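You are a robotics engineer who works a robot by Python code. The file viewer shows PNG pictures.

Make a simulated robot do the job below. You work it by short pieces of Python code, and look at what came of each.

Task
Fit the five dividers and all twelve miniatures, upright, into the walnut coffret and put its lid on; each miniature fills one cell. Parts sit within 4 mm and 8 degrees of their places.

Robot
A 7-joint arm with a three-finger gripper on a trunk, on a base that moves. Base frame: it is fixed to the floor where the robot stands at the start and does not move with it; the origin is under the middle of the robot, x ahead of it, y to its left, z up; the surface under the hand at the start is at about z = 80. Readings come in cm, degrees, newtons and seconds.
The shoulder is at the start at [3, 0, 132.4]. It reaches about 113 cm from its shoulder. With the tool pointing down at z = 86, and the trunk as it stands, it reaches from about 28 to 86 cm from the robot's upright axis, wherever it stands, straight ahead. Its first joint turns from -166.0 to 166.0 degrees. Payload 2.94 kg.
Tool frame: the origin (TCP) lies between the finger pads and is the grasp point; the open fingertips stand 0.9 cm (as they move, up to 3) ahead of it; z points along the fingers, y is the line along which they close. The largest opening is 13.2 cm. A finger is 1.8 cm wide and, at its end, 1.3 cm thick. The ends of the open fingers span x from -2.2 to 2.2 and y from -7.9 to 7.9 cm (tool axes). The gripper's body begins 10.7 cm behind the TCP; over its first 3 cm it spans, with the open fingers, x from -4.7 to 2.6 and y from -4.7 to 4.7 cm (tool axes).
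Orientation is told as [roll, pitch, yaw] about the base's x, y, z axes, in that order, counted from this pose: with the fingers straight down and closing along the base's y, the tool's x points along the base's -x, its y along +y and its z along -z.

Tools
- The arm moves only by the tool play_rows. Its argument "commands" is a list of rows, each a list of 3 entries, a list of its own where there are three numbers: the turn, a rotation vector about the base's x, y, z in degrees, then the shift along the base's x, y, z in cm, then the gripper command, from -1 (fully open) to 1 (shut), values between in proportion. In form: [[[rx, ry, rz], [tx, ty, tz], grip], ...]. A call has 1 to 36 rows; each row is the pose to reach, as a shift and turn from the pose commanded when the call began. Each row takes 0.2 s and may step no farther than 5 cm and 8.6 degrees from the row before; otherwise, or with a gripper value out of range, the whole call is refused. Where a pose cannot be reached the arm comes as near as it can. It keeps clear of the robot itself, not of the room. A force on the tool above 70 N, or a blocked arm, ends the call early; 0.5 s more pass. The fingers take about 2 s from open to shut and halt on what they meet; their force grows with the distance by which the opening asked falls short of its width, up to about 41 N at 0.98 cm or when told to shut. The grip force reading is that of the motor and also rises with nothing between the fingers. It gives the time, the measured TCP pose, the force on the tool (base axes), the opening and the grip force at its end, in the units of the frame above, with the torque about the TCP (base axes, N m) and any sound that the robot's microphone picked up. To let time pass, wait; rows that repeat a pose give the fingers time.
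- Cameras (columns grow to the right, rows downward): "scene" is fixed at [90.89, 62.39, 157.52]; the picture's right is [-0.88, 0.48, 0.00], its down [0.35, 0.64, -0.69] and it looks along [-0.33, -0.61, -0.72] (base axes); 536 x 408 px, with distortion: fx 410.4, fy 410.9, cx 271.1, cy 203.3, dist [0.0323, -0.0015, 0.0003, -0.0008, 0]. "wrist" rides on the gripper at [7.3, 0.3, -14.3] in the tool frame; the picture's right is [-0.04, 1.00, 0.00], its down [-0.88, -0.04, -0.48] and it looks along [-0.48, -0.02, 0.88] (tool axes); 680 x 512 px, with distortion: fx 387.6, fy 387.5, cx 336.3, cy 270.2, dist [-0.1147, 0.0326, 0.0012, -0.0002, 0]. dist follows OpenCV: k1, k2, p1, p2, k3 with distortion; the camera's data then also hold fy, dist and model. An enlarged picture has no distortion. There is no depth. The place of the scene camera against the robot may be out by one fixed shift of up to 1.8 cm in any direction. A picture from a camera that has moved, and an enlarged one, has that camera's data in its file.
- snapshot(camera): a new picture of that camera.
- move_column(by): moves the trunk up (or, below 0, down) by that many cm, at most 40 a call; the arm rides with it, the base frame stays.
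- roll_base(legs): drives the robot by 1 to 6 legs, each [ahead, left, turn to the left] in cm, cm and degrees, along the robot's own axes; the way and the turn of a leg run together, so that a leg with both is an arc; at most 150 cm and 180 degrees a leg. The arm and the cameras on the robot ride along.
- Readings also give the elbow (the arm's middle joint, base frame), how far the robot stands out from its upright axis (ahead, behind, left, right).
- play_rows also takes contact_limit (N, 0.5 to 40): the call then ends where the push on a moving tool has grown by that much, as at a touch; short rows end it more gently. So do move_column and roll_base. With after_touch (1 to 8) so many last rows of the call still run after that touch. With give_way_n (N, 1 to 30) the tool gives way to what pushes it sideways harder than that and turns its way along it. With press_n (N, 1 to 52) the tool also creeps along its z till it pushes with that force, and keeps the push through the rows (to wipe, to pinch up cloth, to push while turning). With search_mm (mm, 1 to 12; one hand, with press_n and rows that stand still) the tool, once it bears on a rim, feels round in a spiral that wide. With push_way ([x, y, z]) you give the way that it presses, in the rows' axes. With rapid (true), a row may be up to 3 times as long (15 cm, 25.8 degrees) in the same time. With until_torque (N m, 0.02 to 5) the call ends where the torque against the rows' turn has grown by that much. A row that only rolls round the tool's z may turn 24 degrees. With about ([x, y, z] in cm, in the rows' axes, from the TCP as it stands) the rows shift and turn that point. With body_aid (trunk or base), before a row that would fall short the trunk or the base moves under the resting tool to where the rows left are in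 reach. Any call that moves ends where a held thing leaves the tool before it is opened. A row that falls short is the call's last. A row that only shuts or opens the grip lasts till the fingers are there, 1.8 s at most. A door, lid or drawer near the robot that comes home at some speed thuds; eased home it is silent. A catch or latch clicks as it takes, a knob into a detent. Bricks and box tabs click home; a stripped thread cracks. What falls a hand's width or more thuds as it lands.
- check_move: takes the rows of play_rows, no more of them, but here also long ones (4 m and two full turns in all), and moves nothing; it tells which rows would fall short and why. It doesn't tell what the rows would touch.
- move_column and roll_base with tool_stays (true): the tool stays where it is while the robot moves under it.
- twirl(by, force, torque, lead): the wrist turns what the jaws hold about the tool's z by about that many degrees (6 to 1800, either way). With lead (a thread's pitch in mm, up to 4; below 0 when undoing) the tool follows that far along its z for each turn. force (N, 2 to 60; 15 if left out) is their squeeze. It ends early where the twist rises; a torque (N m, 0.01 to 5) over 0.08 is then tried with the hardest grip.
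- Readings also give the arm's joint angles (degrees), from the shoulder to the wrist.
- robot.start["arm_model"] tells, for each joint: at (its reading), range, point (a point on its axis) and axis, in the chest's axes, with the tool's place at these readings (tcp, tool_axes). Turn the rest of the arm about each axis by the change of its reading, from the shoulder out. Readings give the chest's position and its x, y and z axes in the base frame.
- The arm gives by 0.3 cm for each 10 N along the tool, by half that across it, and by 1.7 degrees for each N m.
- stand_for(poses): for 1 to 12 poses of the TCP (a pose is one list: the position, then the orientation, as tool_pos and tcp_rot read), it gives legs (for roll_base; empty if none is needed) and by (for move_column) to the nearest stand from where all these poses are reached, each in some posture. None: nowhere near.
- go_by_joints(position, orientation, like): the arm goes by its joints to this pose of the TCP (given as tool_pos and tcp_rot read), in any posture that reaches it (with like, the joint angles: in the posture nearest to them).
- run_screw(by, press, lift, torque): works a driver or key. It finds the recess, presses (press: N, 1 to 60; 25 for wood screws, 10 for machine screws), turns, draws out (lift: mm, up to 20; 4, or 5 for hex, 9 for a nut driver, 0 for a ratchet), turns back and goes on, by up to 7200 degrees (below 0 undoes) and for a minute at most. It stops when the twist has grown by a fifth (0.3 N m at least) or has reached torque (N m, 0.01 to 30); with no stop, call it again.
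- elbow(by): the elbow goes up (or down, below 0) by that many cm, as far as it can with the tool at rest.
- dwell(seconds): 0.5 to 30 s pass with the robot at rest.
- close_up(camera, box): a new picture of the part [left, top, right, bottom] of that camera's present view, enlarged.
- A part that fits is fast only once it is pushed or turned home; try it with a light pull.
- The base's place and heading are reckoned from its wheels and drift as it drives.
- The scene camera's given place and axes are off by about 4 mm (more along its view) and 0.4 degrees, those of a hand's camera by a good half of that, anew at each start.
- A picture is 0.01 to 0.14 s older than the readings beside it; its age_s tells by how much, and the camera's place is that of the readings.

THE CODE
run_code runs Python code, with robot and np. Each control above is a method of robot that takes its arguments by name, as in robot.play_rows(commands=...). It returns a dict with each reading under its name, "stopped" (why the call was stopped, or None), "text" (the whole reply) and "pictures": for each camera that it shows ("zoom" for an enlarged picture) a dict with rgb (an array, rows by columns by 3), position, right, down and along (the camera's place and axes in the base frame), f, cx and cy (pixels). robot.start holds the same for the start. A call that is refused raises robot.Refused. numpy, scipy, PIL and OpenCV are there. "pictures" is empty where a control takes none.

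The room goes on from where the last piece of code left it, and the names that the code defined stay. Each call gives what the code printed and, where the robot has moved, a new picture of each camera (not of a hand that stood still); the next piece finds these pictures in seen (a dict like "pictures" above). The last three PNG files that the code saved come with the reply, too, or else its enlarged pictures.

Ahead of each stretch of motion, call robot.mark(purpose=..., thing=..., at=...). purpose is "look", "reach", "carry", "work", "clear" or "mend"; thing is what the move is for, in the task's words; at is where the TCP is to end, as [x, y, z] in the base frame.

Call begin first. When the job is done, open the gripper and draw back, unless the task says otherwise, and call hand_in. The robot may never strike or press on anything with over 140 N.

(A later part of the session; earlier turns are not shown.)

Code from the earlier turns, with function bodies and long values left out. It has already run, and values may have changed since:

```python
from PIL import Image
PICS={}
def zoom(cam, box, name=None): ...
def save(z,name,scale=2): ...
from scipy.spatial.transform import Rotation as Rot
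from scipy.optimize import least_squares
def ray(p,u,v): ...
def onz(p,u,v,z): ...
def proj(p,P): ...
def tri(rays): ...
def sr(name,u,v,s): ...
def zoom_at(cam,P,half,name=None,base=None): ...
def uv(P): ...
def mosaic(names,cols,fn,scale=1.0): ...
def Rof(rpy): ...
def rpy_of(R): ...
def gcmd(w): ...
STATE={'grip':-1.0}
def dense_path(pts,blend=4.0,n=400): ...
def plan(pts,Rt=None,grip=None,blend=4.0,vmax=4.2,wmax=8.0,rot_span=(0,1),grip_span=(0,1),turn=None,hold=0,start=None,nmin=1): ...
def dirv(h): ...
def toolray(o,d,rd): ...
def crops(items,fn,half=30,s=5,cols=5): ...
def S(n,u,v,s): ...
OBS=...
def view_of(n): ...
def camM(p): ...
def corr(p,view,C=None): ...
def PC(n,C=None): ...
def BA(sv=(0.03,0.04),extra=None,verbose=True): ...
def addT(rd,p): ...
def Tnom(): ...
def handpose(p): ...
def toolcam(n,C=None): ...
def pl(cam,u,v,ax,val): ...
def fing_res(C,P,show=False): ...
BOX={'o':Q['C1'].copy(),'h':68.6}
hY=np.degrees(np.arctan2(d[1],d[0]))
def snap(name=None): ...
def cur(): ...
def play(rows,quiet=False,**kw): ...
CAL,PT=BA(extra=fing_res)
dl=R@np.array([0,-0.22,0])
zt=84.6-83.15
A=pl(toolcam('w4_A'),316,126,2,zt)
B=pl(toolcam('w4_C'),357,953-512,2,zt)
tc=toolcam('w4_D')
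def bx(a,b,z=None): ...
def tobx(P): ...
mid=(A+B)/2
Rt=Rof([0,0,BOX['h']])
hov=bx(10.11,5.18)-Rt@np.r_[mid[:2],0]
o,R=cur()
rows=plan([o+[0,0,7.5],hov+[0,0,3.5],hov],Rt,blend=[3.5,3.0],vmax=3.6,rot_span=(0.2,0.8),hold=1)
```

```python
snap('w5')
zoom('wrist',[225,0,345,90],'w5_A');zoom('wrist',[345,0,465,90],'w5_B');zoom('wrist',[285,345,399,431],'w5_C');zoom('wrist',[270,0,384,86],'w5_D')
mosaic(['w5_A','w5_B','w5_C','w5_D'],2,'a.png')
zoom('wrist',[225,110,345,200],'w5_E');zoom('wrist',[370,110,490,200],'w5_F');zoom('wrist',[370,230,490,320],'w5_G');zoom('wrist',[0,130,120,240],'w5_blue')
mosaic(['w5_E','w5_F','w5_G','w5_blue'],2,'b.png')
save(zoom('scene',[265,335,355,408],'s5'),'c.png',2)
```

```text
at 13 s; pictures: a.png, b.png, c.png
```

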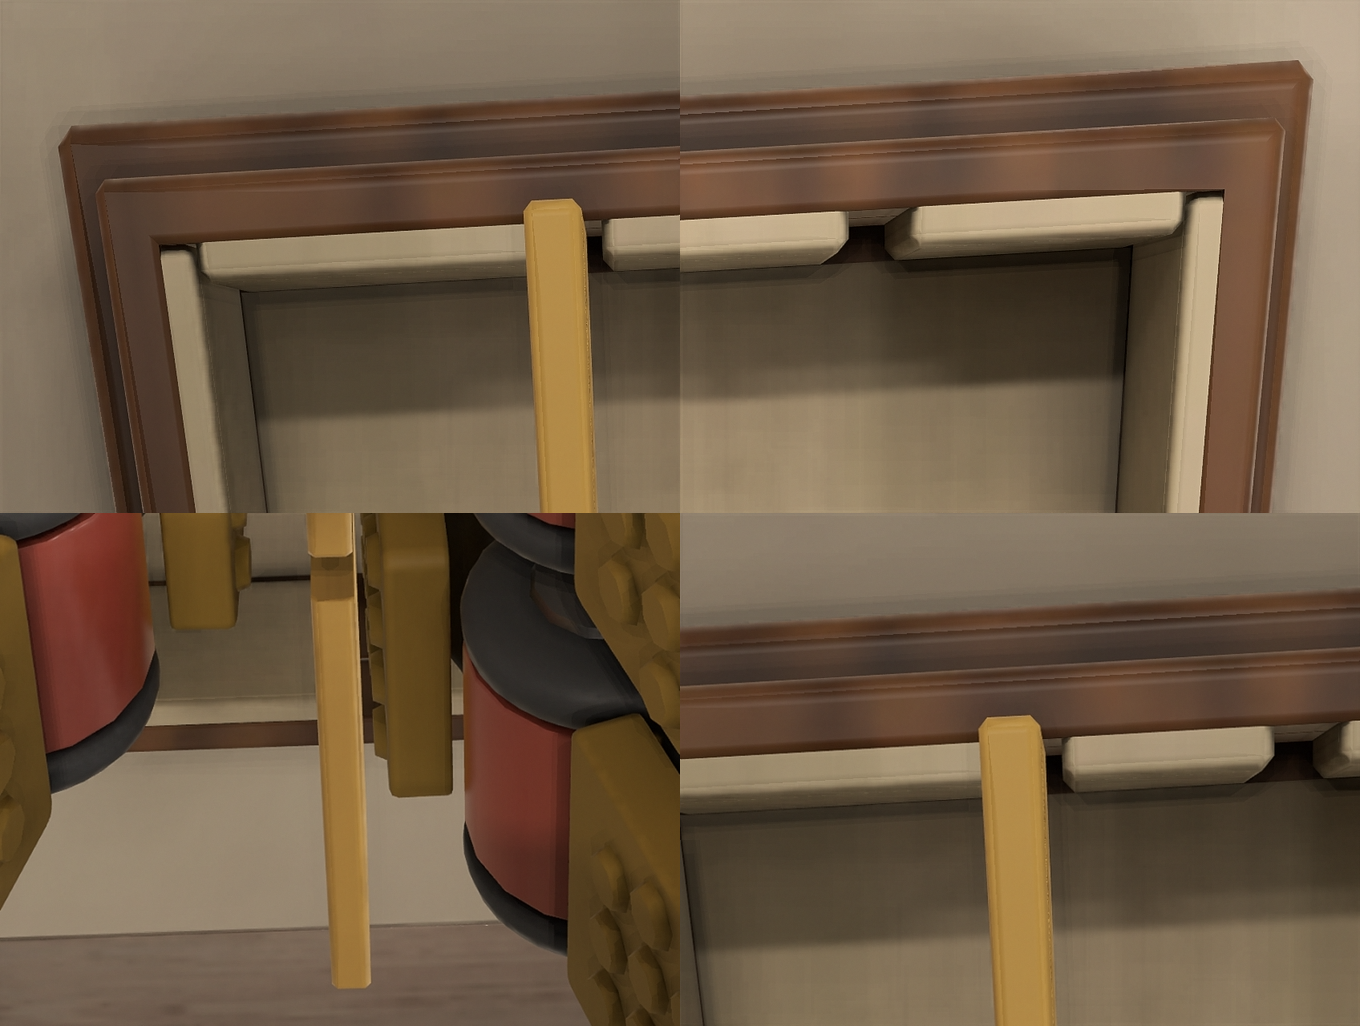

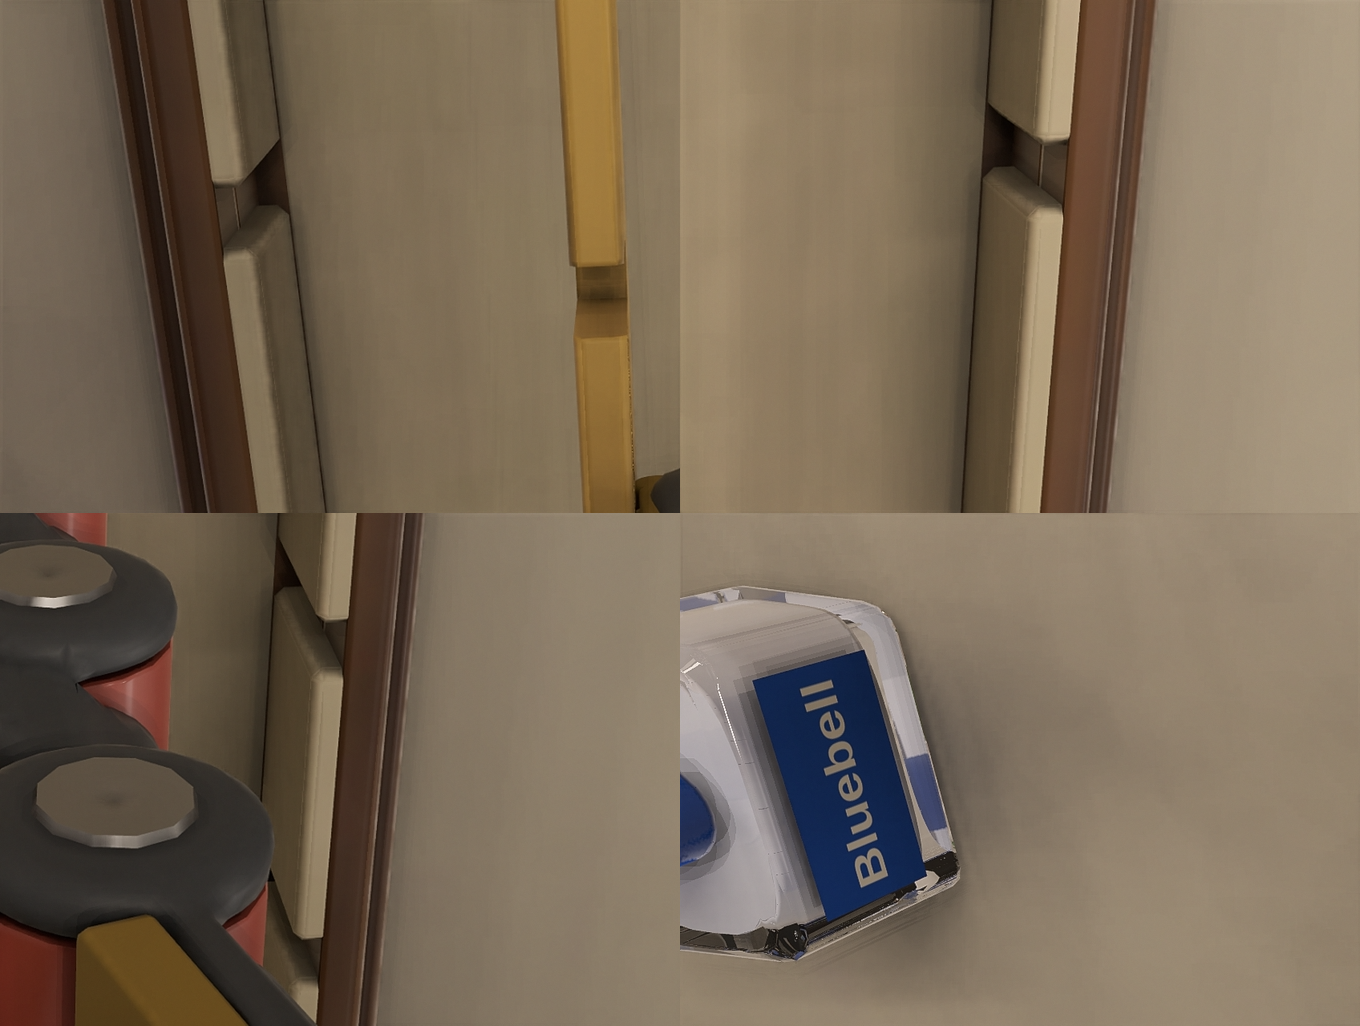

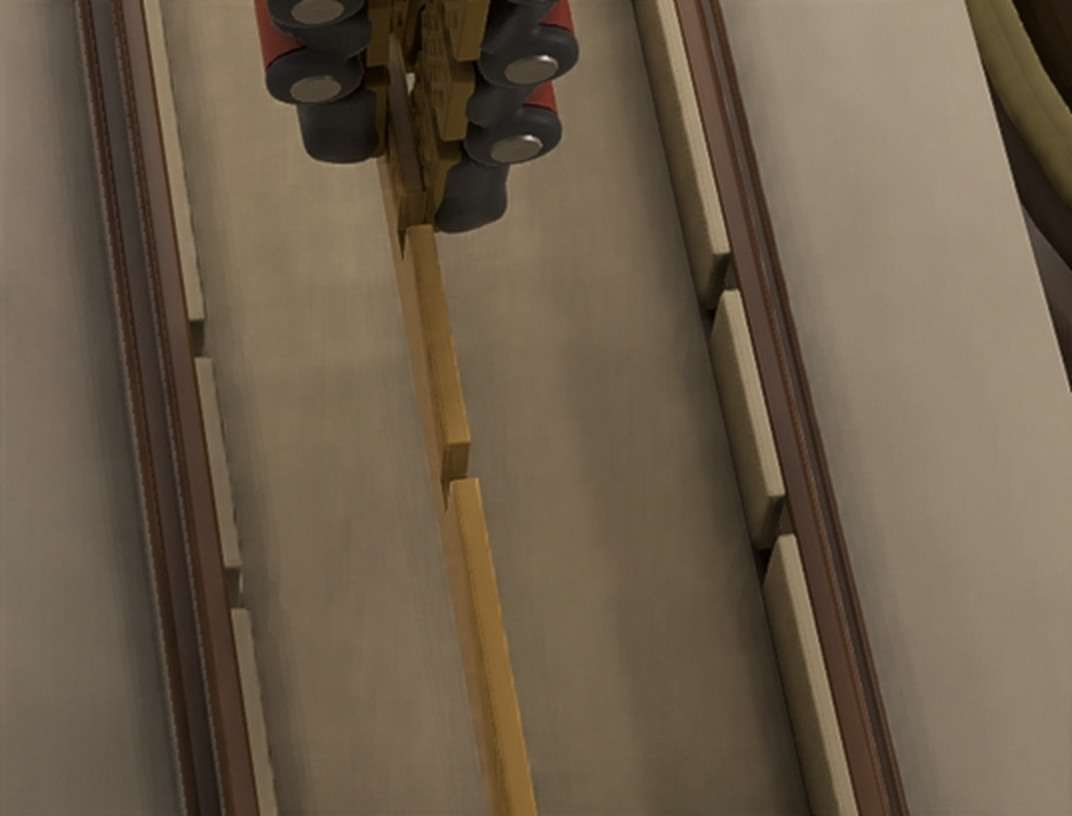

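```python
from scipy.ndimage import map_coordinates, gaussian_filter1d
def sample(p,cam,P):
    uvs=proj(cam,P.reshape(-1,3)); im=p['rgb']; H,W=im.shape[:2]
    ok=(uvs[:,0]>1)&(uvs[:,0]<W-2)&(uvs[:,1]>1)&(uvs[:,1]<H-2)
    c=np.stack([map_coordinates(im[...,k].astype(np.float32),[uvs[:,1],uvs[:,0]],order=1) for k in range(3)],-1)
    return c.reshape(P.shape), ok.reshape(P.shape[:-1]), uvs.reshape(P.shape[:-1]+(2,))
BOX.update(L=20.22,W=8.66,zr=83.14,zl=83.03)
def tiles(prefix,boxes=None):
    boxes=boxes or [[x,y,x+227,y+171] for y in (0,160,320) for x in (0,226,453)]
    out=[]
    for i,b in enumerate(boxes): zoom('wrist',b,f'{prefix}_t{i}'); out.append(f'{prefix}_t{i}')
    return out
def box_edges(names,rng=0.3):
    L,W=BOX['L'],BOX['W']; A=dirv(BOX['h']); B=dirv(BOX['h']-90)
    sides={'b0':[(a,0) for a in np.arange(.5,L-.4,.2)],'b1':[(a,W) for a in np.arange(.5,L-.4,.2)],'a0':[(0,b) for b in np.arange(.5,W-.4,.15)],'a1':[(L,b) for b in np.arange(.5,W-.4,.15)]}
    outs={'b0':-B,'b1':B,'a0':-A,'a1':A}; t=np.arange(-rng-.2,rng+.2,.01); res=[]
    for n in names:
        cam=corr(PICS[n],'wx')
        for s,ab in sides.items():
            P0=np.array([bx(a,b,0) for a,b in ab]); inside=(cam['position']-P0[0])@outs[s]<0
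            P0[:,2]=BOX['zl'] if inside else BOX['zr']-0.02
            c,ok,uvs=sample(PICS[n],cam,P0[:,None,:]+t[None,:,None]*outs[s])
            for i in range(len(P0)):
                if not ok[i].all(): continue
                g=gaussian_filter1d(c[i,:,1],1.5,order=1); j=20+np.argmin(g[20:-20])
                ci=c[i,j-10:j-4].mean(0); co=c[i,j+6:j+14].mean(0)
                if not (ci[1]>1.45*co[1] and 0.62<ci[2]/ci[0]<0.9 and 0.83<ci[1]/ci[0]<0.98 and co[0]>1.15*co[1] and co[2]/co[0]>0.33 and co[1]/co[0]>0.52): continue
                y0,y1,y2=g[j-1:j+2]; dj=0.5*(y0-y2)/(y0-2*y1+y2+1e-9)
                res.append((s,P0[i]+(t[j]+np.clip(dj,-1,1)*.01)*outs[s],cam['position'],n))
    return res
def box_fit(names,free_dims=False,verbose=True):
    E=box_edges(names)
    sid=np.array([e[0] for e in E]); P=np.array([e[1] for e in E]); C=np.array([e[2] for e in E])
    ctr=bx(BOX['L']/2,BOX['W']/2,0)
    def res(x,raw=False):
        Q=C+(P-C)*((P[:,2]+x[3]-C[:,2])/(P[:,2]-C[:,2]))[:,None]
        Q=Q-ctr-np.r_[x[:2],0]; a=Q@dirv(BOX['h']+x[2]); b=Q@dirv(BOX['h']+x[2]-90)
        L=BOX['L']+x[4]; W=BOX['W']+x[5]
        r=np.where(sid=='b0',b+W/2,np.where(sid=='b1',b-W/2,np.where(sid=='a0',a+L/2,a-L/2)))
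        if raw: return r
        return np.r_[r/0.03,x[:2]/0.3,x[2]/0.5,x[3]/(0.002 if free_dims else 0.03),x[4:6]/(1 if free_dims else 1e-3)]
    s=least_squares(res,np.zeros(6),loss='soft_l1'); x=s.x; r=res(x,True)
    if verbose: print('box fit: shift(a,b) %.3f %.3f dyaw %.2f dz %.2f dL %.2f dW %.2f'%(np.r_[x[:2],0]@dirv(BOX['h']),np.r_[x[:2],0]@dirv(BOX['h']-90),x[2],x[3],x[4],x[5]),{k:(int((sid==k).sum()),round(float(np.median(r[sid==k])),3),round(float(np.std(r[sid==k])),3)) for k in sorted(set(sid))})
    h=BOX['h']+x[2]; o=ctr+np.r_[x[:2],0]-BOX['L']/2*dirv(h)-BOX['W']/2*dirv(h-90); o[2]=BOX['zr']+x[3]
    return dict(BOX,o=o,h=h)
def bxf(F,a,b,z): P=F['o']+a*dirv(F['h'])+b*dirv(F['h']-90); P[2]=z; return P
def tof(F,P): P=np.array(P); return np.array([(P-F['o'])@dirv(F['h']),(P-F['o'])@dirv(F['h']-90),P[2]])
T5=tiles('w5')
F=box_fit(T5,True); F=box_fit(T5)
box_fit(['w2_boxA','w2_boxB'],True); box_fit(['w1_box'],True)
for nm,(n,u,v) in {'e1b':('w5_D',1063-680,742-512),'e2a':('w5_B',847-680,218),'e2b':('w5_B',915-680,213),'n1a':('w5_F',1060-680,141),'n1b':('w5_F',1055-680,207),'f1a':('w5_E',222,185),'f1b':('w5_E',232,250),'n2a':('w5_G',338,620-512),'n2b':('w5_G',334,668-512),'n3a':('w5_G',312,938-512),'n3b':('w5_G',310,980-512),'linT':('w5_A',350,262),'linS':('w5_B',1180-680,300),'rimin':('w5_A',154,238),'farslotR':('w5_C',373,712-512)}.items():
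    print(nm,tof(F,onz(corr(PICS[n],'wx'),u,v,BOX['zl'])))
o,R=handpose(PICS['w5'])
A=pl(toolcam('w5_A'),552,201,2,zt); B=pl(toolcam('w5_C'),351,988-512,2,zt); print(A,B)
print('divider ends in box',tof(F,o+R@A),tof(F,o+R@B), 'bottom',tof(F,o+R@(A+[0,0,3])),tof(F,o+R@(B+[0,0,3])))
```

```text
box fit: shift(a,b) 0.118 -0.126 dyaw -0.21 dz 0.00 dL 0.17 dW 0.08 {np.str_('a0'): (45, -0.001, 0.012), np.str_('a1'): (15, 0.001, 0.004), np.str_('b0'): (71, -0.0, 0.004), np.str_('b1'): (55, -0.0, 0.044)}
box fit: shift(a,b) 0.042 -0.123 dyaw -0.21 dz 0.17 dL -0.00 dW 0.00 {np.str_('a0'): (45, -0.0, 0.012), np.str_('a1'): (15, -0.003, 0.004), np.str_('b0'): (71, -0.003, 0.004), np.str_('b1'): (55, 0.003, 0.044)}
box fit: shift(a,b) 0.025 -0.010 dyaw -0.21 dz 0.00 dL 0.14 dW 0.09 {np.str_('a0'): (49, -0.001, 0.019), np.str_('a1'): (15, 0.0, 0.008), np.str_('b0'): (98, -0.001, 0.039), np.str_('b1'): (63, 0.001, 0.015)}
box fit: shift(a,b) 0.005 0.045 dyaw -0.18 dz 0.00 dL -0.03 dW 0.06 {np.str_('a0'): (52, -0.0, 0.004), np.str_('b0'): (51, -0.001, 0.038), np.str_('b1'): (97, 0.003, 0.077)}
e1b [ 0.04  4.87 83.03]
e2a [ 0.05  3.18 83.03]
e2b [ 0.04  2.59 83.03]
n1a [ 4.44  0.03 83.03]
n1b [ 5.01  0.03 83.03]
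f1a [ 4.44  8.61 83.03]
f1b [ 5.01  8.6  83.03]
n2a [10.68  0.05 83.03]
n2b [11.22  0.05 83.03]
n3a [14.51  0.07 83.03]
n3b [15.07  0.05 83.03]
linT [ 0.2   7.06 83.03]
linS [ 0.8   0.26 83.03]
rimin [-0.05  8.72 83.03]
farslotR [20.32  4.99 83.03]
[ 8.53 -0.03  1.45] [-11.56  -0.03   1.45]
divider ends in box [ 0.11  5.21 86.92] [20.19  5.32 86.99] bottom [ 0.12  5.21 83.92] [20.2   5.32 83.99]
at 13 s; pictures: 113_zoom.png, 114_zoom.png, 115_zoom.png
```

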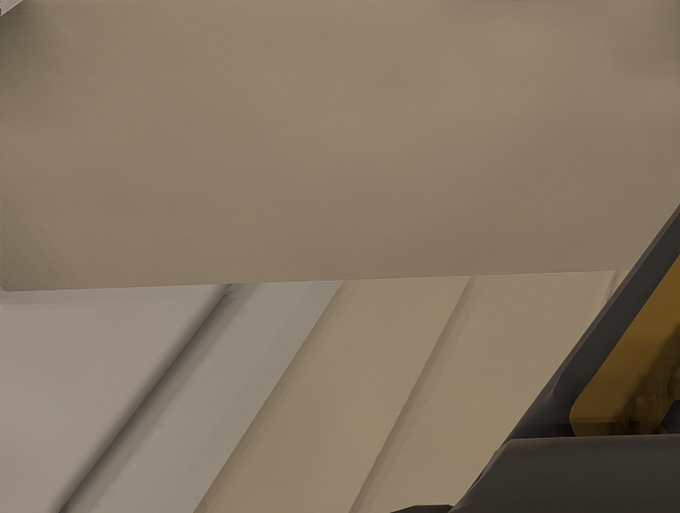

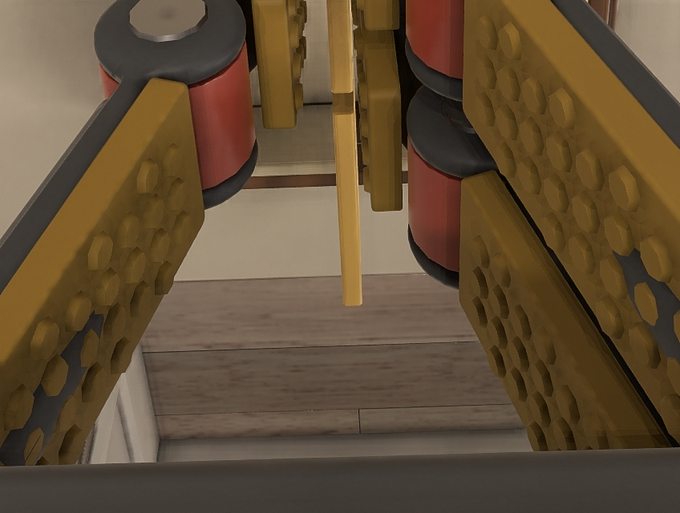

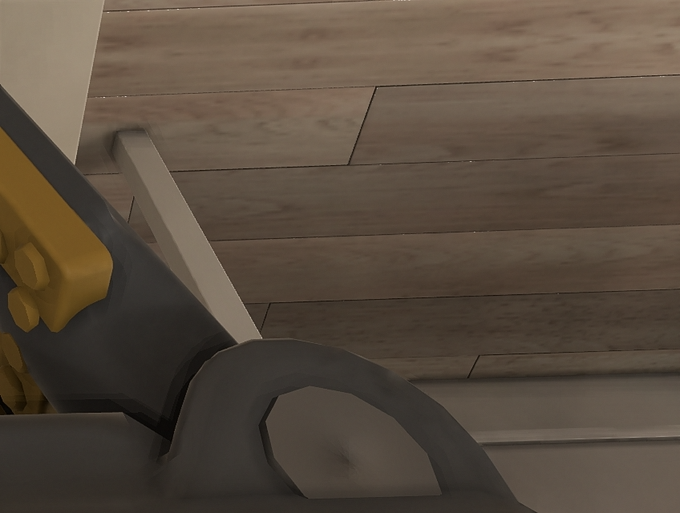

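```python
def tiny(): Image.fromarray(np.zeros((8,8,3),np.uint8)).save('t.png')
BOX.update(L=20.29,W=8.70,zr=83.23,zl=83.13,h=68.39); BOX['o']=BOX['o']-0.02*dirv(68.4)-0.02*dirv(-21.6)
F=box_fit(T5); box_fit(['w2_boxA','w2_boxB']); box_fit(['w1_box'])
zz=BOX['zl']+F['o'][2]-BOX['zr']
for nm,(n,u,v) in {'e1b':('w5_D',1063-680,742-512),'e2a':('w5_B',847-680,218),'e2b':('w5_B',915-680,213),'n1a':('w5_F',1060-680,141),'n1b':('w5_F',1055-680,207),'n2a':('w5_G',338,620-512),'n2b':('w5_G',334,668-512),'n3a':('w5_G',312,938-512),'n3b':('w5_G',310,980-512),'linT':('w5_A',350,262),'linS':('w5_B',1180-680,300)}.items():
    print(nm,tof(F,onz(corr(PICS[n],'wx'),u,v,zz)),end='; ')
print()
def line_corr(F,o,R,A,B,TA,TB):
    """shift and yaw that bring hand-frame points A,B onto the box points TA,TB (a,b)"""
    a=(o+R@A); b=(o+R@B); ta=bxf(F,*TA,0); tb=bxf(F,*TB,0)
    dy=np.degrees(np.arctan2(*(tb-ta)[1::-1])-np.arctan2(*(b-a)[1::-1])); dy=(dy+180)%360-180
    Rz=Rot.from_euler('z',dy,degrees=True).as_matrix()
    m=o+Rz@((a+b)/2-o); d=(ta+tb)/2-m; d[2]=0
    print('ends',tof(F,a),tof(F,b),'-> shift a,b %.3f %.3f yaw %.2f'%(d@dirv(F['h']),d@dirv(F['h']-90),dy))
    return d,dy
SB=[2.91,5.19]
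Ab=A+[0,0,3]; Bb=B+[0,0,3]
d,dy=line_corr(F,o,R,Ab,Bb,(0.1,SB[1]),(BOX['L']-.1,SB[1]))
d[2]=-0.45
lev=np.degrees(Rot.from_matrix(Rof([0,0,rpy_of(R)[2]])@R.T).as_rotvec())
r=play([[[float(lev[0]),float(lev[1]),float(dy)],list(map(float,d)),1.0]]*2); print(o+d)
BX=[[225,0,470,184],[225,170,470,354],[270,320,420,433]]
T=tiles('w6',BX); F=box_fit(T); o,R=handpose(PICS[T[0]])
line_corr(F,o,R,Ab,Bb,(0.1,SB[1]),(BOX['L']-.1,SB[1]))
zoom('wrist',[270,0,384,86],'w6_D');zoom('wrist',[285,345,399,431],'w6_C');mosaic(['w6_D','w6_C'],2,'a.png',0.8)
```

```text
box fit: shift(a,b) 0.074 -0.161 dyaw -0.01 dz -0.01 dL 0.00 dW -0.00 {np.str_('a0'): (44, -0.001, 0.002), np.str_('a1'): (13, 0.001, 0.004), np.str_('b0'): (72, -0.0, 0.011), np.str_('b1'): (55, -0.001, 0.003)}
box fit: shift(a,b) -0.078 0.025 dyaw 0.03 dz 0.01 dL -0.00 dW 0.00 {np.str_('a0'): (49, 0.001, 0.024), np.str_('a1'): (15, -0.011, 0.007), np.str_('b0'): (101, -0.006, 0.039), np.str_('b1'): (64, 0.007, 0.018)}
box fit: shift(a,b) -0.010 0.006 dyaw 0.03 dz -0.01 dL 0.00 dW -0.00 {np.str_('a0'): (52, 0.0, 0.004), np.str_('b0'): (49, 0.001, 0.039), np.str_('b1'): (97, 0.002, 0.08)}
e1b [ 0.04  4.89 83.12]; e2a [ 0.06  3.21 83.12]; e2b [ 0.05  2.63 83.12]; n1a [ 4.42  0.08 83.12]; n1b [ 4.99  0.08 83.12]; n2a [10.64  0.09 83.12]; n2b [11.17  0.1  83.12]; n3a [14.45  0.11 83.12]; n3b [15.    0.1  83.12]; linT [ 0.21  7.07 83.12]; linS [ 0.81  0.3  83.12]; 
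ends [ 0.12  5.23 83.92] [20.21  5.34 83.99] -> shift a,b -0.022 -0.087 yaw 0.31
t 14.6 pos [70.41, 35.16, 87.97] rot [-0.1, 0.1, 68.6] F [0.5, 0.0, -1.0] T [-0.04, 0.02, -0.01] gap 0.41 gf 38.5 j [-12.6, 36.3, 37.8, 86.1, 0.3, 19.5, -56.2]  
    ["joints allow a turn about the tool's z of: [220.0, -110.0]"]
    hand [70.36 35.26 87.77] [ 0.06 -0.04 68.72]
[70.21 35.3  87.95]
box fit: shift(a,b) 0.167 -0.088 dyaw 0.06 dz -0.19 dL -0.00 dW -0.00 {np.str_('a0'): (43, 0.0, 0.001), np.str_('a1'): (17, -0.0, 0.002), np.str_('b0'): (70, 0.001, 0.035), np.str_('b1'): (55, -0.002, 0.043)}
ends [ 0.02  5.3  83.32] [20.1   5.21 83.33] -> shift a,b 0.083 -0.070 yaw -0.27
at 15 s; pictures: scene, wrist, a.png
```

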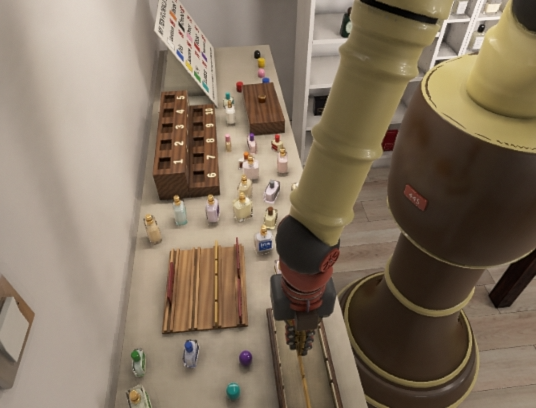

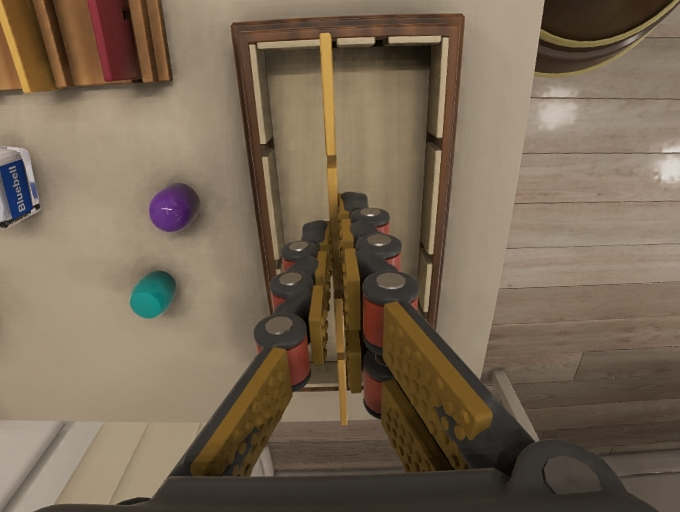

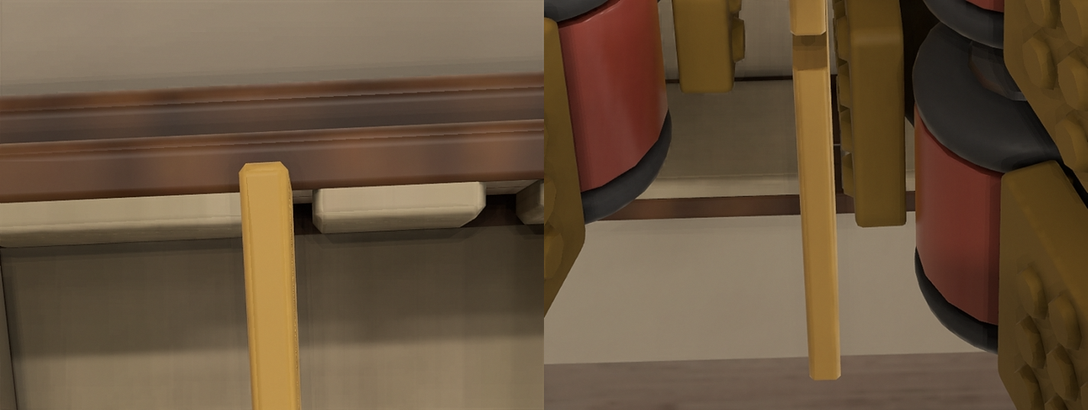

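```python
d,dy=line_corr(F,o,R,Ab,Bb,(0.1,SB[1]),(BOX['L']-.1,SB[1]))
def insert_rows(d,dy,zs,lev=(0,0)):
    return [[[float(lev[0]),float(lev[1]),float(dy)],[float(d[0]),float(d[1]),float(-z)],STATE['grip']] for z in zs]
r=play(insert_rows(d,dy,[0.05,0.15,0.35,0.6,0.9,1.4,1.9,2.4,2.8,3.1,3.3,3.5,3.7]),contact_limit=4)
T=tiles('w7',BX); F=box_fit(T); o,R=handpose(PICS[T[0]])
line_corr(F,o,R,A,B,(0.1,SB[1]),(BOX['L']-.1,SB[1])); print(F['o'])
zoom('wrist',[270,0,384,86],'w7_D');zoom('wrist',[285,365,399,451],'w7_C');mosaic(['w7_D','w7_C'],2,'a.png',0.8)
```

```text
ends [ 0.02  5.3  83.32] [20.1   5.21 83.33] -> shift a,b 0.083 -0.070 yaw -0.27
t 17.5 pos [70.35, 35.13, 85.05] rot [0.1, 0.1, 68.5] F [-0.6, 1.5, 0.2] T [-0.05, 0.06, -0.12] gap 0.41 gf 38.4 j [-12.6, 39.7, 38.4, 83.8, 0.0, 17.9, -55.9] STOP stopped in row 12: the force on the tool changed by as much as was asked; the commanded pose now lies on the row's line, as far along as the tool got
    ["joints allow a turn about the tool's z of: [220.0, -110.0]", "stopped in row 12: the force on the tool changed by as much as was asked; the commanded pose now lies on the row's line, as far along as the tool got"]
    hand [70.23 35.14 84.9 ] [ 0.15  0.07 68.48]
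box fit: shift(a,b) 0.003 -0.131 dyaw 0.06 dz -0.13 dL 0.00 dW -0.00 {np.str_('a0'): (44, -0.001, 0.001), np.str_('a1'): (30, 0.003, 0.008), np.str_('b0'): (61, 0.002, 0.014), np.str_('b1'): (57, -0.002, 0.043)}
ends [ 0.02  5.23 83.46] [20.1   5.22 83.44] -> shift a,b 0.083 -0.037 yaw -0.03
[62.25 29.1  83.1 ]
at 18 s; pictures: scene, wrist, a.png
```

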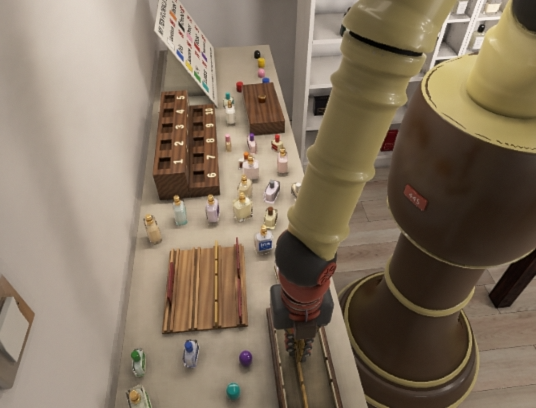

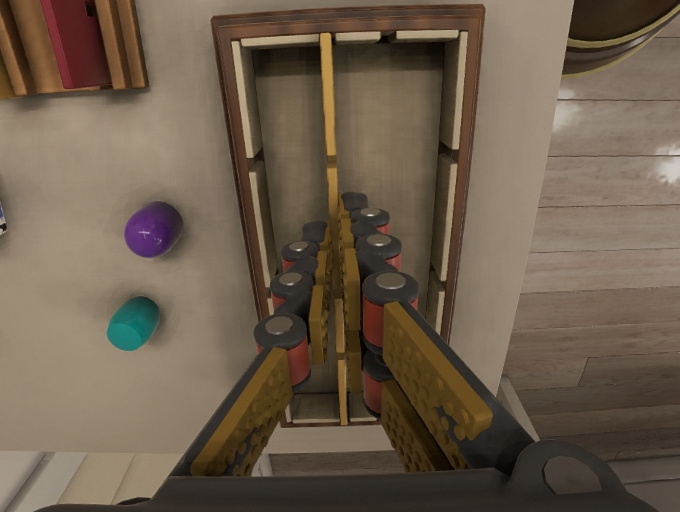

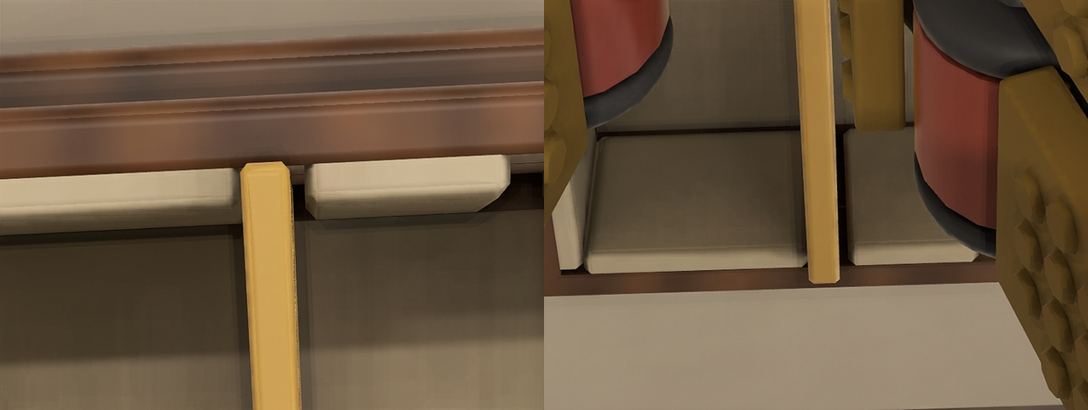

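```python
F5=box_fit(T5,verbose=False)
for n,u,v,ax,val in [('w5_B',1132-680,247,1,0.27),('w5_A',243,291,1,8.43),('w5_F',985-680,103,1,.27),('w5_E',279,138,1,8.43)]:
    o_,d_=ray(corr(PICS[n],'wx'),u,v); p0=tof(F5,o_); p1=tof(F5,o_+d_); t=(val-p0[ax])/(p1[ax]-p0[ax]); print(n,p0+(p1-p0)*t)
cam=corr(PICS['w7_C'],'wx')
for u,v in [((700-544)/.8,130/.8),((700-544)/.8,268/.8)]:
    o_,d_=ray(cam,u,v); p0=tof(F,o_); p1=tof(F,o_+d_); t=(BOX['L']-(.25 if v<200 else 0)-p0[0])/(p1[0]-p0[0]); print(p0+(p1-p0)*t)
print('Y2 bottom',tri([ray(PC('w3_Y2'),963-680,585-512),ray(PC('w1_rack'),*S('',357,283,1.7)[1:])]))
print('rack corner',tri([ray(PC('b'),*S('',201,156,2)[1:]),ray(PC('w1_rack'),*S('',186,602,1.7)[1:])]))
print('box foot',tri([ray(PC('w2_boxA'),*S('',113,180,1.7)[1:]),ray(PC('w1_box'),*S('',283,525,1.7)[1:]),ray(PC('w3_box'),697-680,102)]))
print('box step',tri([ray(PC('w2_boxA'),*S('',176,248,1.7)[1:]),ray(PC('w3_box'),779-680,203),ray(PC('w5_A'),66,135)]))
print('box rim',tri([ray(PC('w2_boxA'),*S('',244,324,1.7)[1:]),ray(PC('w3_box'),862-680,290),ray(PC('w5_A'),101,186)]))
save(zoom('scene',[260,295,350,363],'s7'),'a.png',1.5)
zoom('wrist',[230,120,350,210],'w7_E');zoom('wrist',[0,0,160,120],'w7_R2');mosaic(['w7_E','w7_R2'],2,'b.png')
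```

```text
w5_B [ 0.3   0.27 80.89]
w5_A [ 0.28  8.43 80.61]
w5_F [ 4.42  0.27 80.82]
w5_E [ 4.4   8.43 80.85]
[20.04  6.93 80.81]
[20.29  6.86 82.97]
Y2 bottom (array([73.14,  4.58, 80.5 ]), [0.06336320681982127, 0.06336320681982592])
rack corner (array([82.76,  0.33, 80.38]), [0.1482166876136106, 0.14821668761364887])
box foot (array([70.96, 24.75, 80.12]), [0.034128079787797604, 0.04084922924150632, 0.018402052104794342])
box step (array([70.9 , 24.79, 81.91]), [0.03928738028670836, 0.056081748001020705, 0.05428387885572179])
box rim (array([70.63, 25.4 , 82.94]), [0.055682897720711805, 0.03811225355720724, 0.051595996402205316])
at 18 s; pictures: a.png, b.png
```

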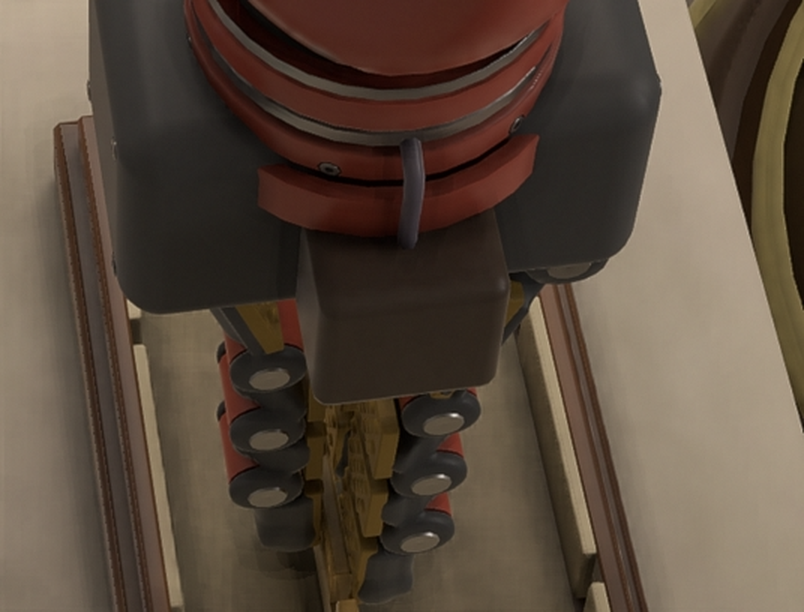

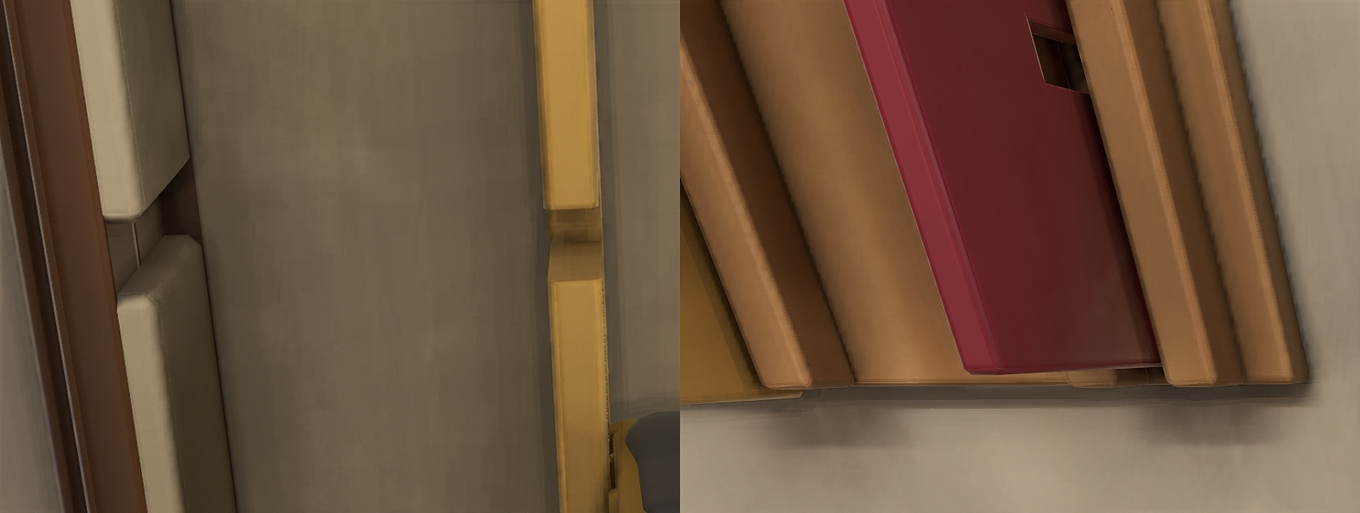

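```python
cam=corr(PICS['w7_E'],'wx'); zF=F['o'][2]
for nm,u,v,z in [('div a',570,208,zF+.33),('div b',576,281,zF+.33),('lin a',120,220,zF-.1),('lin b',132,292,zF-.1)]: print(nm,tof(F,onz(cam,u,v,z)))
o,R=cur()
d=0.09*dirv(F['h'])-0.03*dirv(F['h']-90)
robot.mark(purpose='carry',thing='long divider',at=list(o+d))
dd=list(map(float,d))
rows=[[[0,0,0],dd,1.0],[[0,0,0],dd,1.0],[[0,0,0],dd,gcmd(1.3)]]
r=play(rows)
T=tiles('w8',BX); F=box_fit(T); o,R=handpose(PICS[T[0]])
zoom('wrist',[270,0,384,86],'w8_D');zoom('wrist',[285,365,399,451],'w8_C');zoom('wrist',[230,120,350,210],'w8_E');zoom('wrist',[275,180,395,270],'w8_F');mosaic(['w8_D','w8_C','w8_E','w8_F'],2,'a.png',0.8)
```

```text
div a [ 4.39  5.23 83.43]
div b [ 4.91  5.21 83.43]
lin a [ 4.42  8.57 83.  ]
lin b [ 4.95  8.56 83.  ]
t 18.8 pos [70.24, 35.24, 85.01] rot [0.0, 0.1, 68.1] F [-0.4, 0.0, -1.2] T [0.0, -0.01, 0.04] gap 1.3 gf 0.2 j [-12.7, 39.6, 38.4, 83.9, 0.1, 17.8, -55.4]  
    ['mean force: [-0.2, 0.25, -0.23]', "joints allow a turn about the tool's z of: [220.0, -110.0]"]
    hand [70.24 35.15 85.02] [ 0.04  0.04 68.11]
box fit: shift(a,b) -0.049 -0.041 dyaw 0.06 dz -0.07 dL 0.00 dW -0.00 {np.str_('a0'): (44, -0.0, 0.002), np.str_('a1'): (33, 0.001, 0.011), np.str_('b0'): (56, 0.001, 0.004), np.str_('b1'): (54, -0.001, 0.001)}
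at 19 s; pictures: scene, wrist, a.png
```

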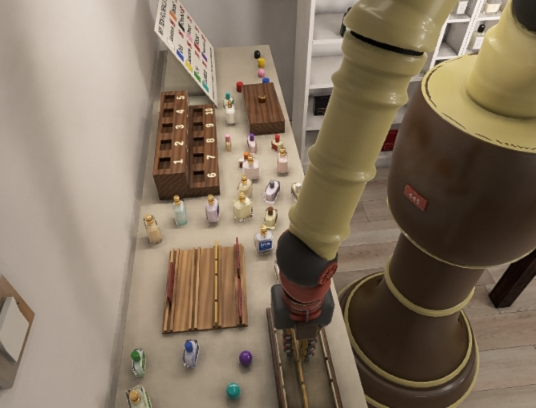

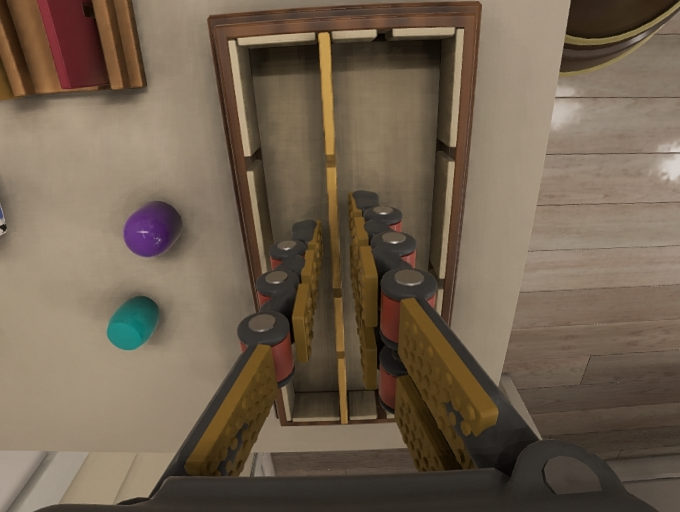

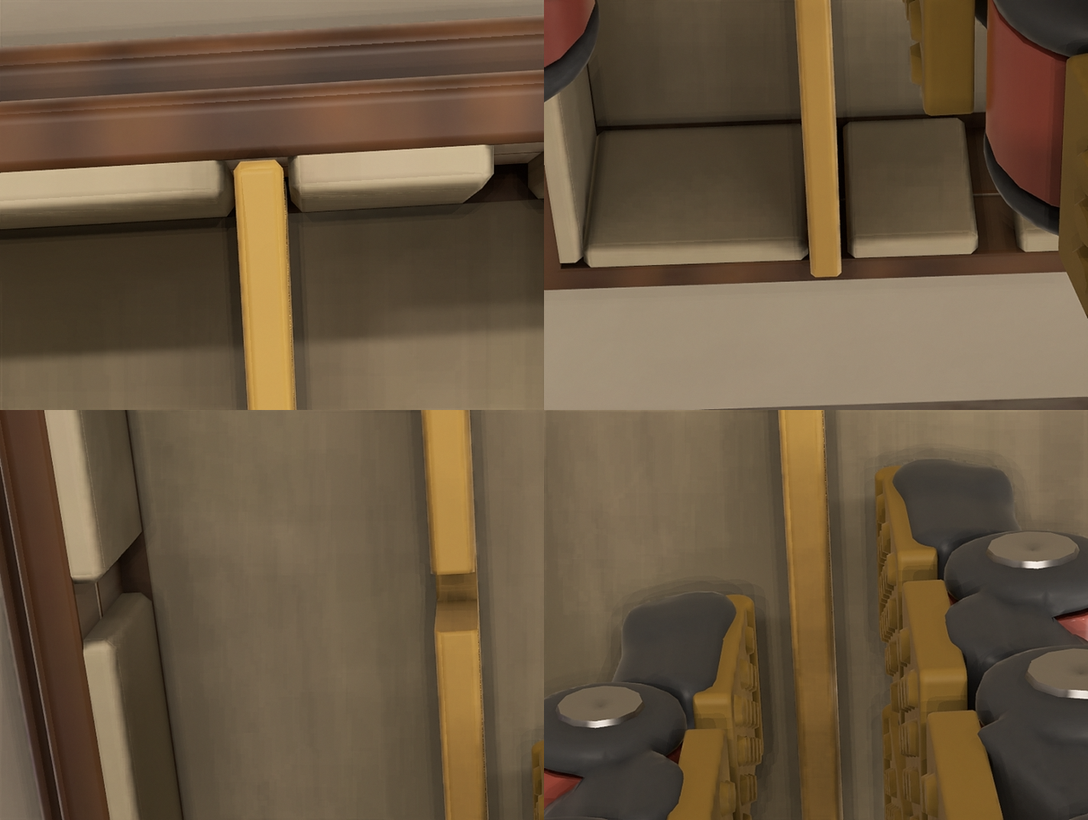

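```python
o,R=cur()
g=PT['Y2e']+8.2*dirv(hY); g[2]=84.62
robot.mark(purpose='reach',thing='long divider',at=list(g))
rows=plan([o+[0,0,6.5],g+[0,0,7],g],Rof([0,0,hY]),grip=gcmd(1.8),blend=[3.5,4],grip_span=(0.2,0.5),rot_span=(0.15,0.7),vmax=3.8,hold=2)
print(len(rows)); r=play(rows); print(g)
snap('w9')
def div_ends(pref,near,far):
    zoom('wrist',[270,max(0,near-43),384,max(0,near-43)+86],pref+'_A');zoom('wrist',[285,far-43,399,far+43],pref+'_C');mosaic([pref+'_A',pref+'_C'],2,'a.png',1)
div_ends('w9',40,410)
```

```text
13
t 22.3 pos [76.42, 12.29, 84.75] rot [-0.3, 0.1, 66.6] F [0.0, 0.0, -0.7] T [0.0, 0.03, -0.02] gap 1.8 gf 0.1 j [10.5, 45.0, 34.8, 76.0, 0.1, 23.6, -77.3]  
    ['mean force: [-0.22, 0.0, -0.14]', "joints allow a turn about the tool's z of: [250.0, -90.0]"]
    hand [76.24 12.36 84.79] [-0.22 -0.14 66.69]
[76.3  12.04 84.62]
at 22 s; pictures: scene, wrist, a.png
```

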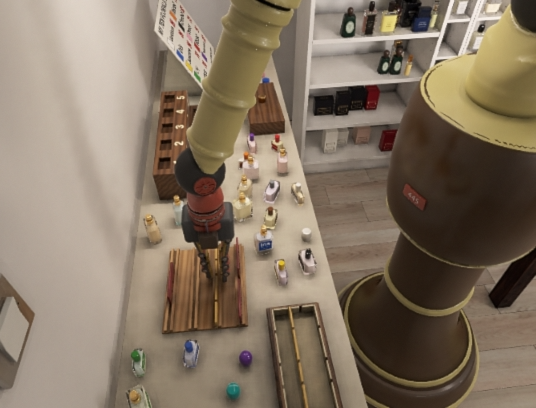

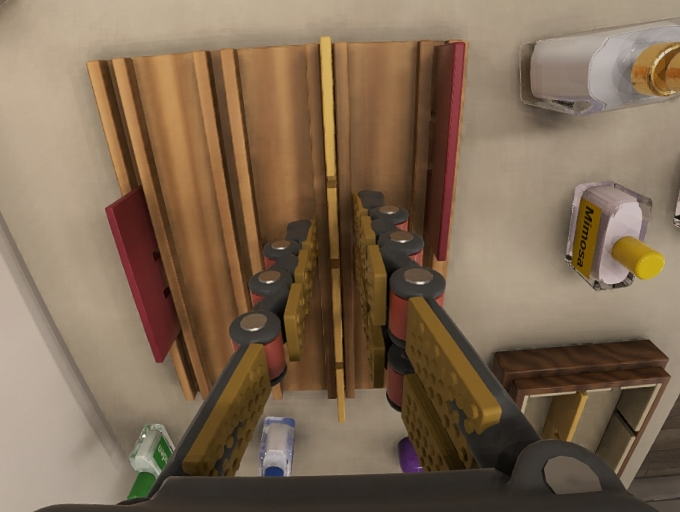

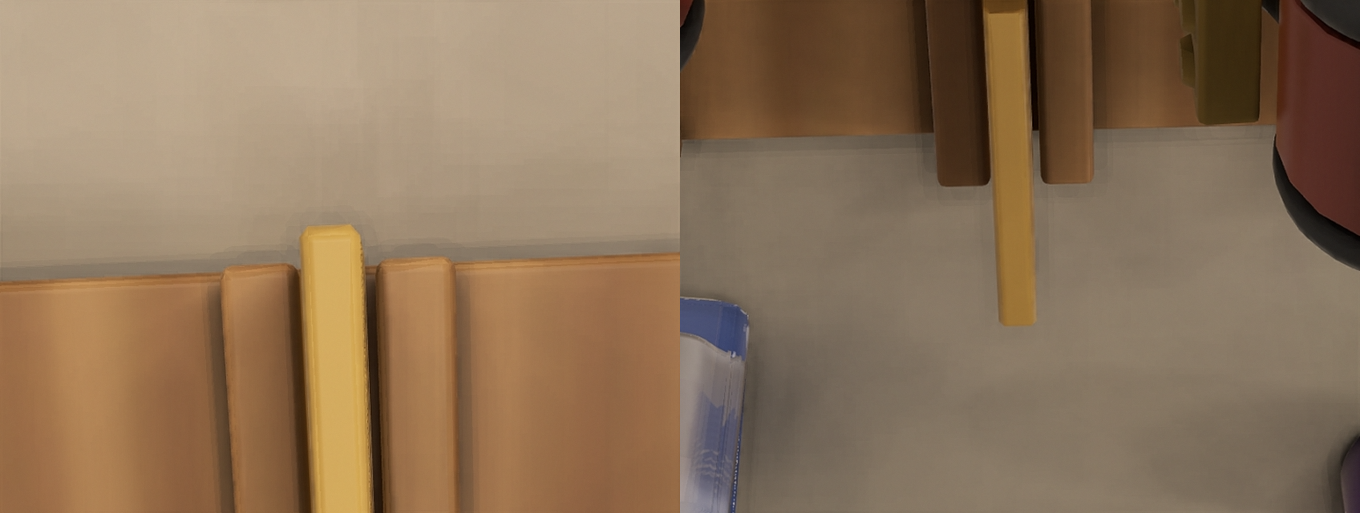

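```python
from scipy.optimize import brentq
def ends_hand(nA,a,nB,b,L):
    ca,cb=toolcam(nA),toolcam(nB)
    f=lambda z: np.linalg.norm(pl(ca,*a,2,z)-pl(cb,*b,2,z))-L
    z=brentq(f,-2,8); return pl(ca,*a,2,z),pl(cb,*b,2,z)
A,B=ends_hand('w9_A',(330,226),'w9_C',(1018-680,325),20.085); print(A,B)
zoom('wrist',[90,175,210,375],'w9_R3');zoom('wrist',[400,30,510,275],'w9_R1');zoom('wrist',[555,170,680,300],'w9_yellow');zoom('wrist',[110,410,230,500],'w9_green')
o,R=cur()
dy=np.degrees(np.arctan2(-(B[1]-A[1]),-(B[0]-A[0]))); 
ym=A[1]+(B[1]-A[1])*A[0]/(A[0]-B[0])
a,b=o+R@A,o+R@B; dyaw=np.degrees(np.arctan2(*(b-a)[1::-1]))-rpy_of(R)[2]; print(ym,dyaw)
dl=R@np.array([0,ym+0.03,0]); dl[2]=-(A[2]-1.45)
dl=list(map(float,dl))
r=play([[[0,0,dyaw],dl,gcmd(1.4)],[[0,0,dyaw],dl,gcmd(1.0)],[[0,0,dyaw],dl,1.0]])
snap('w10'); div_ends('w10',40,410)
mosaic(['w9_R3','w9_R1'],2,'b.png')
```

```text
[ 8.43 -0.04  1.76] [-11.65  -0.16   1.76]
-0.08739107216057337 -0.3511543533949464
t 23.8 pos [76.48, 12.36, 84.43] rot [-0.1, 0.0, 66.2] F [-0.3, -0.4, 0.0] T [0.02, 0.0, 0.01] gap 0.38 gf 35.5 j [10.5, 45.6, 34.8, 75.6, 0.0, 23.7, -76.7]  
    ['mean force: [0.08, 0.13, 0.01]', "joints allow a turn about the tool's z of: [240.0, -90.0]"]
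    hand [76.38 12.42 84.43] [-0.02 -0.01 66.22]
at 24 s; pictures: scene, wrist, a.png, b.png
```

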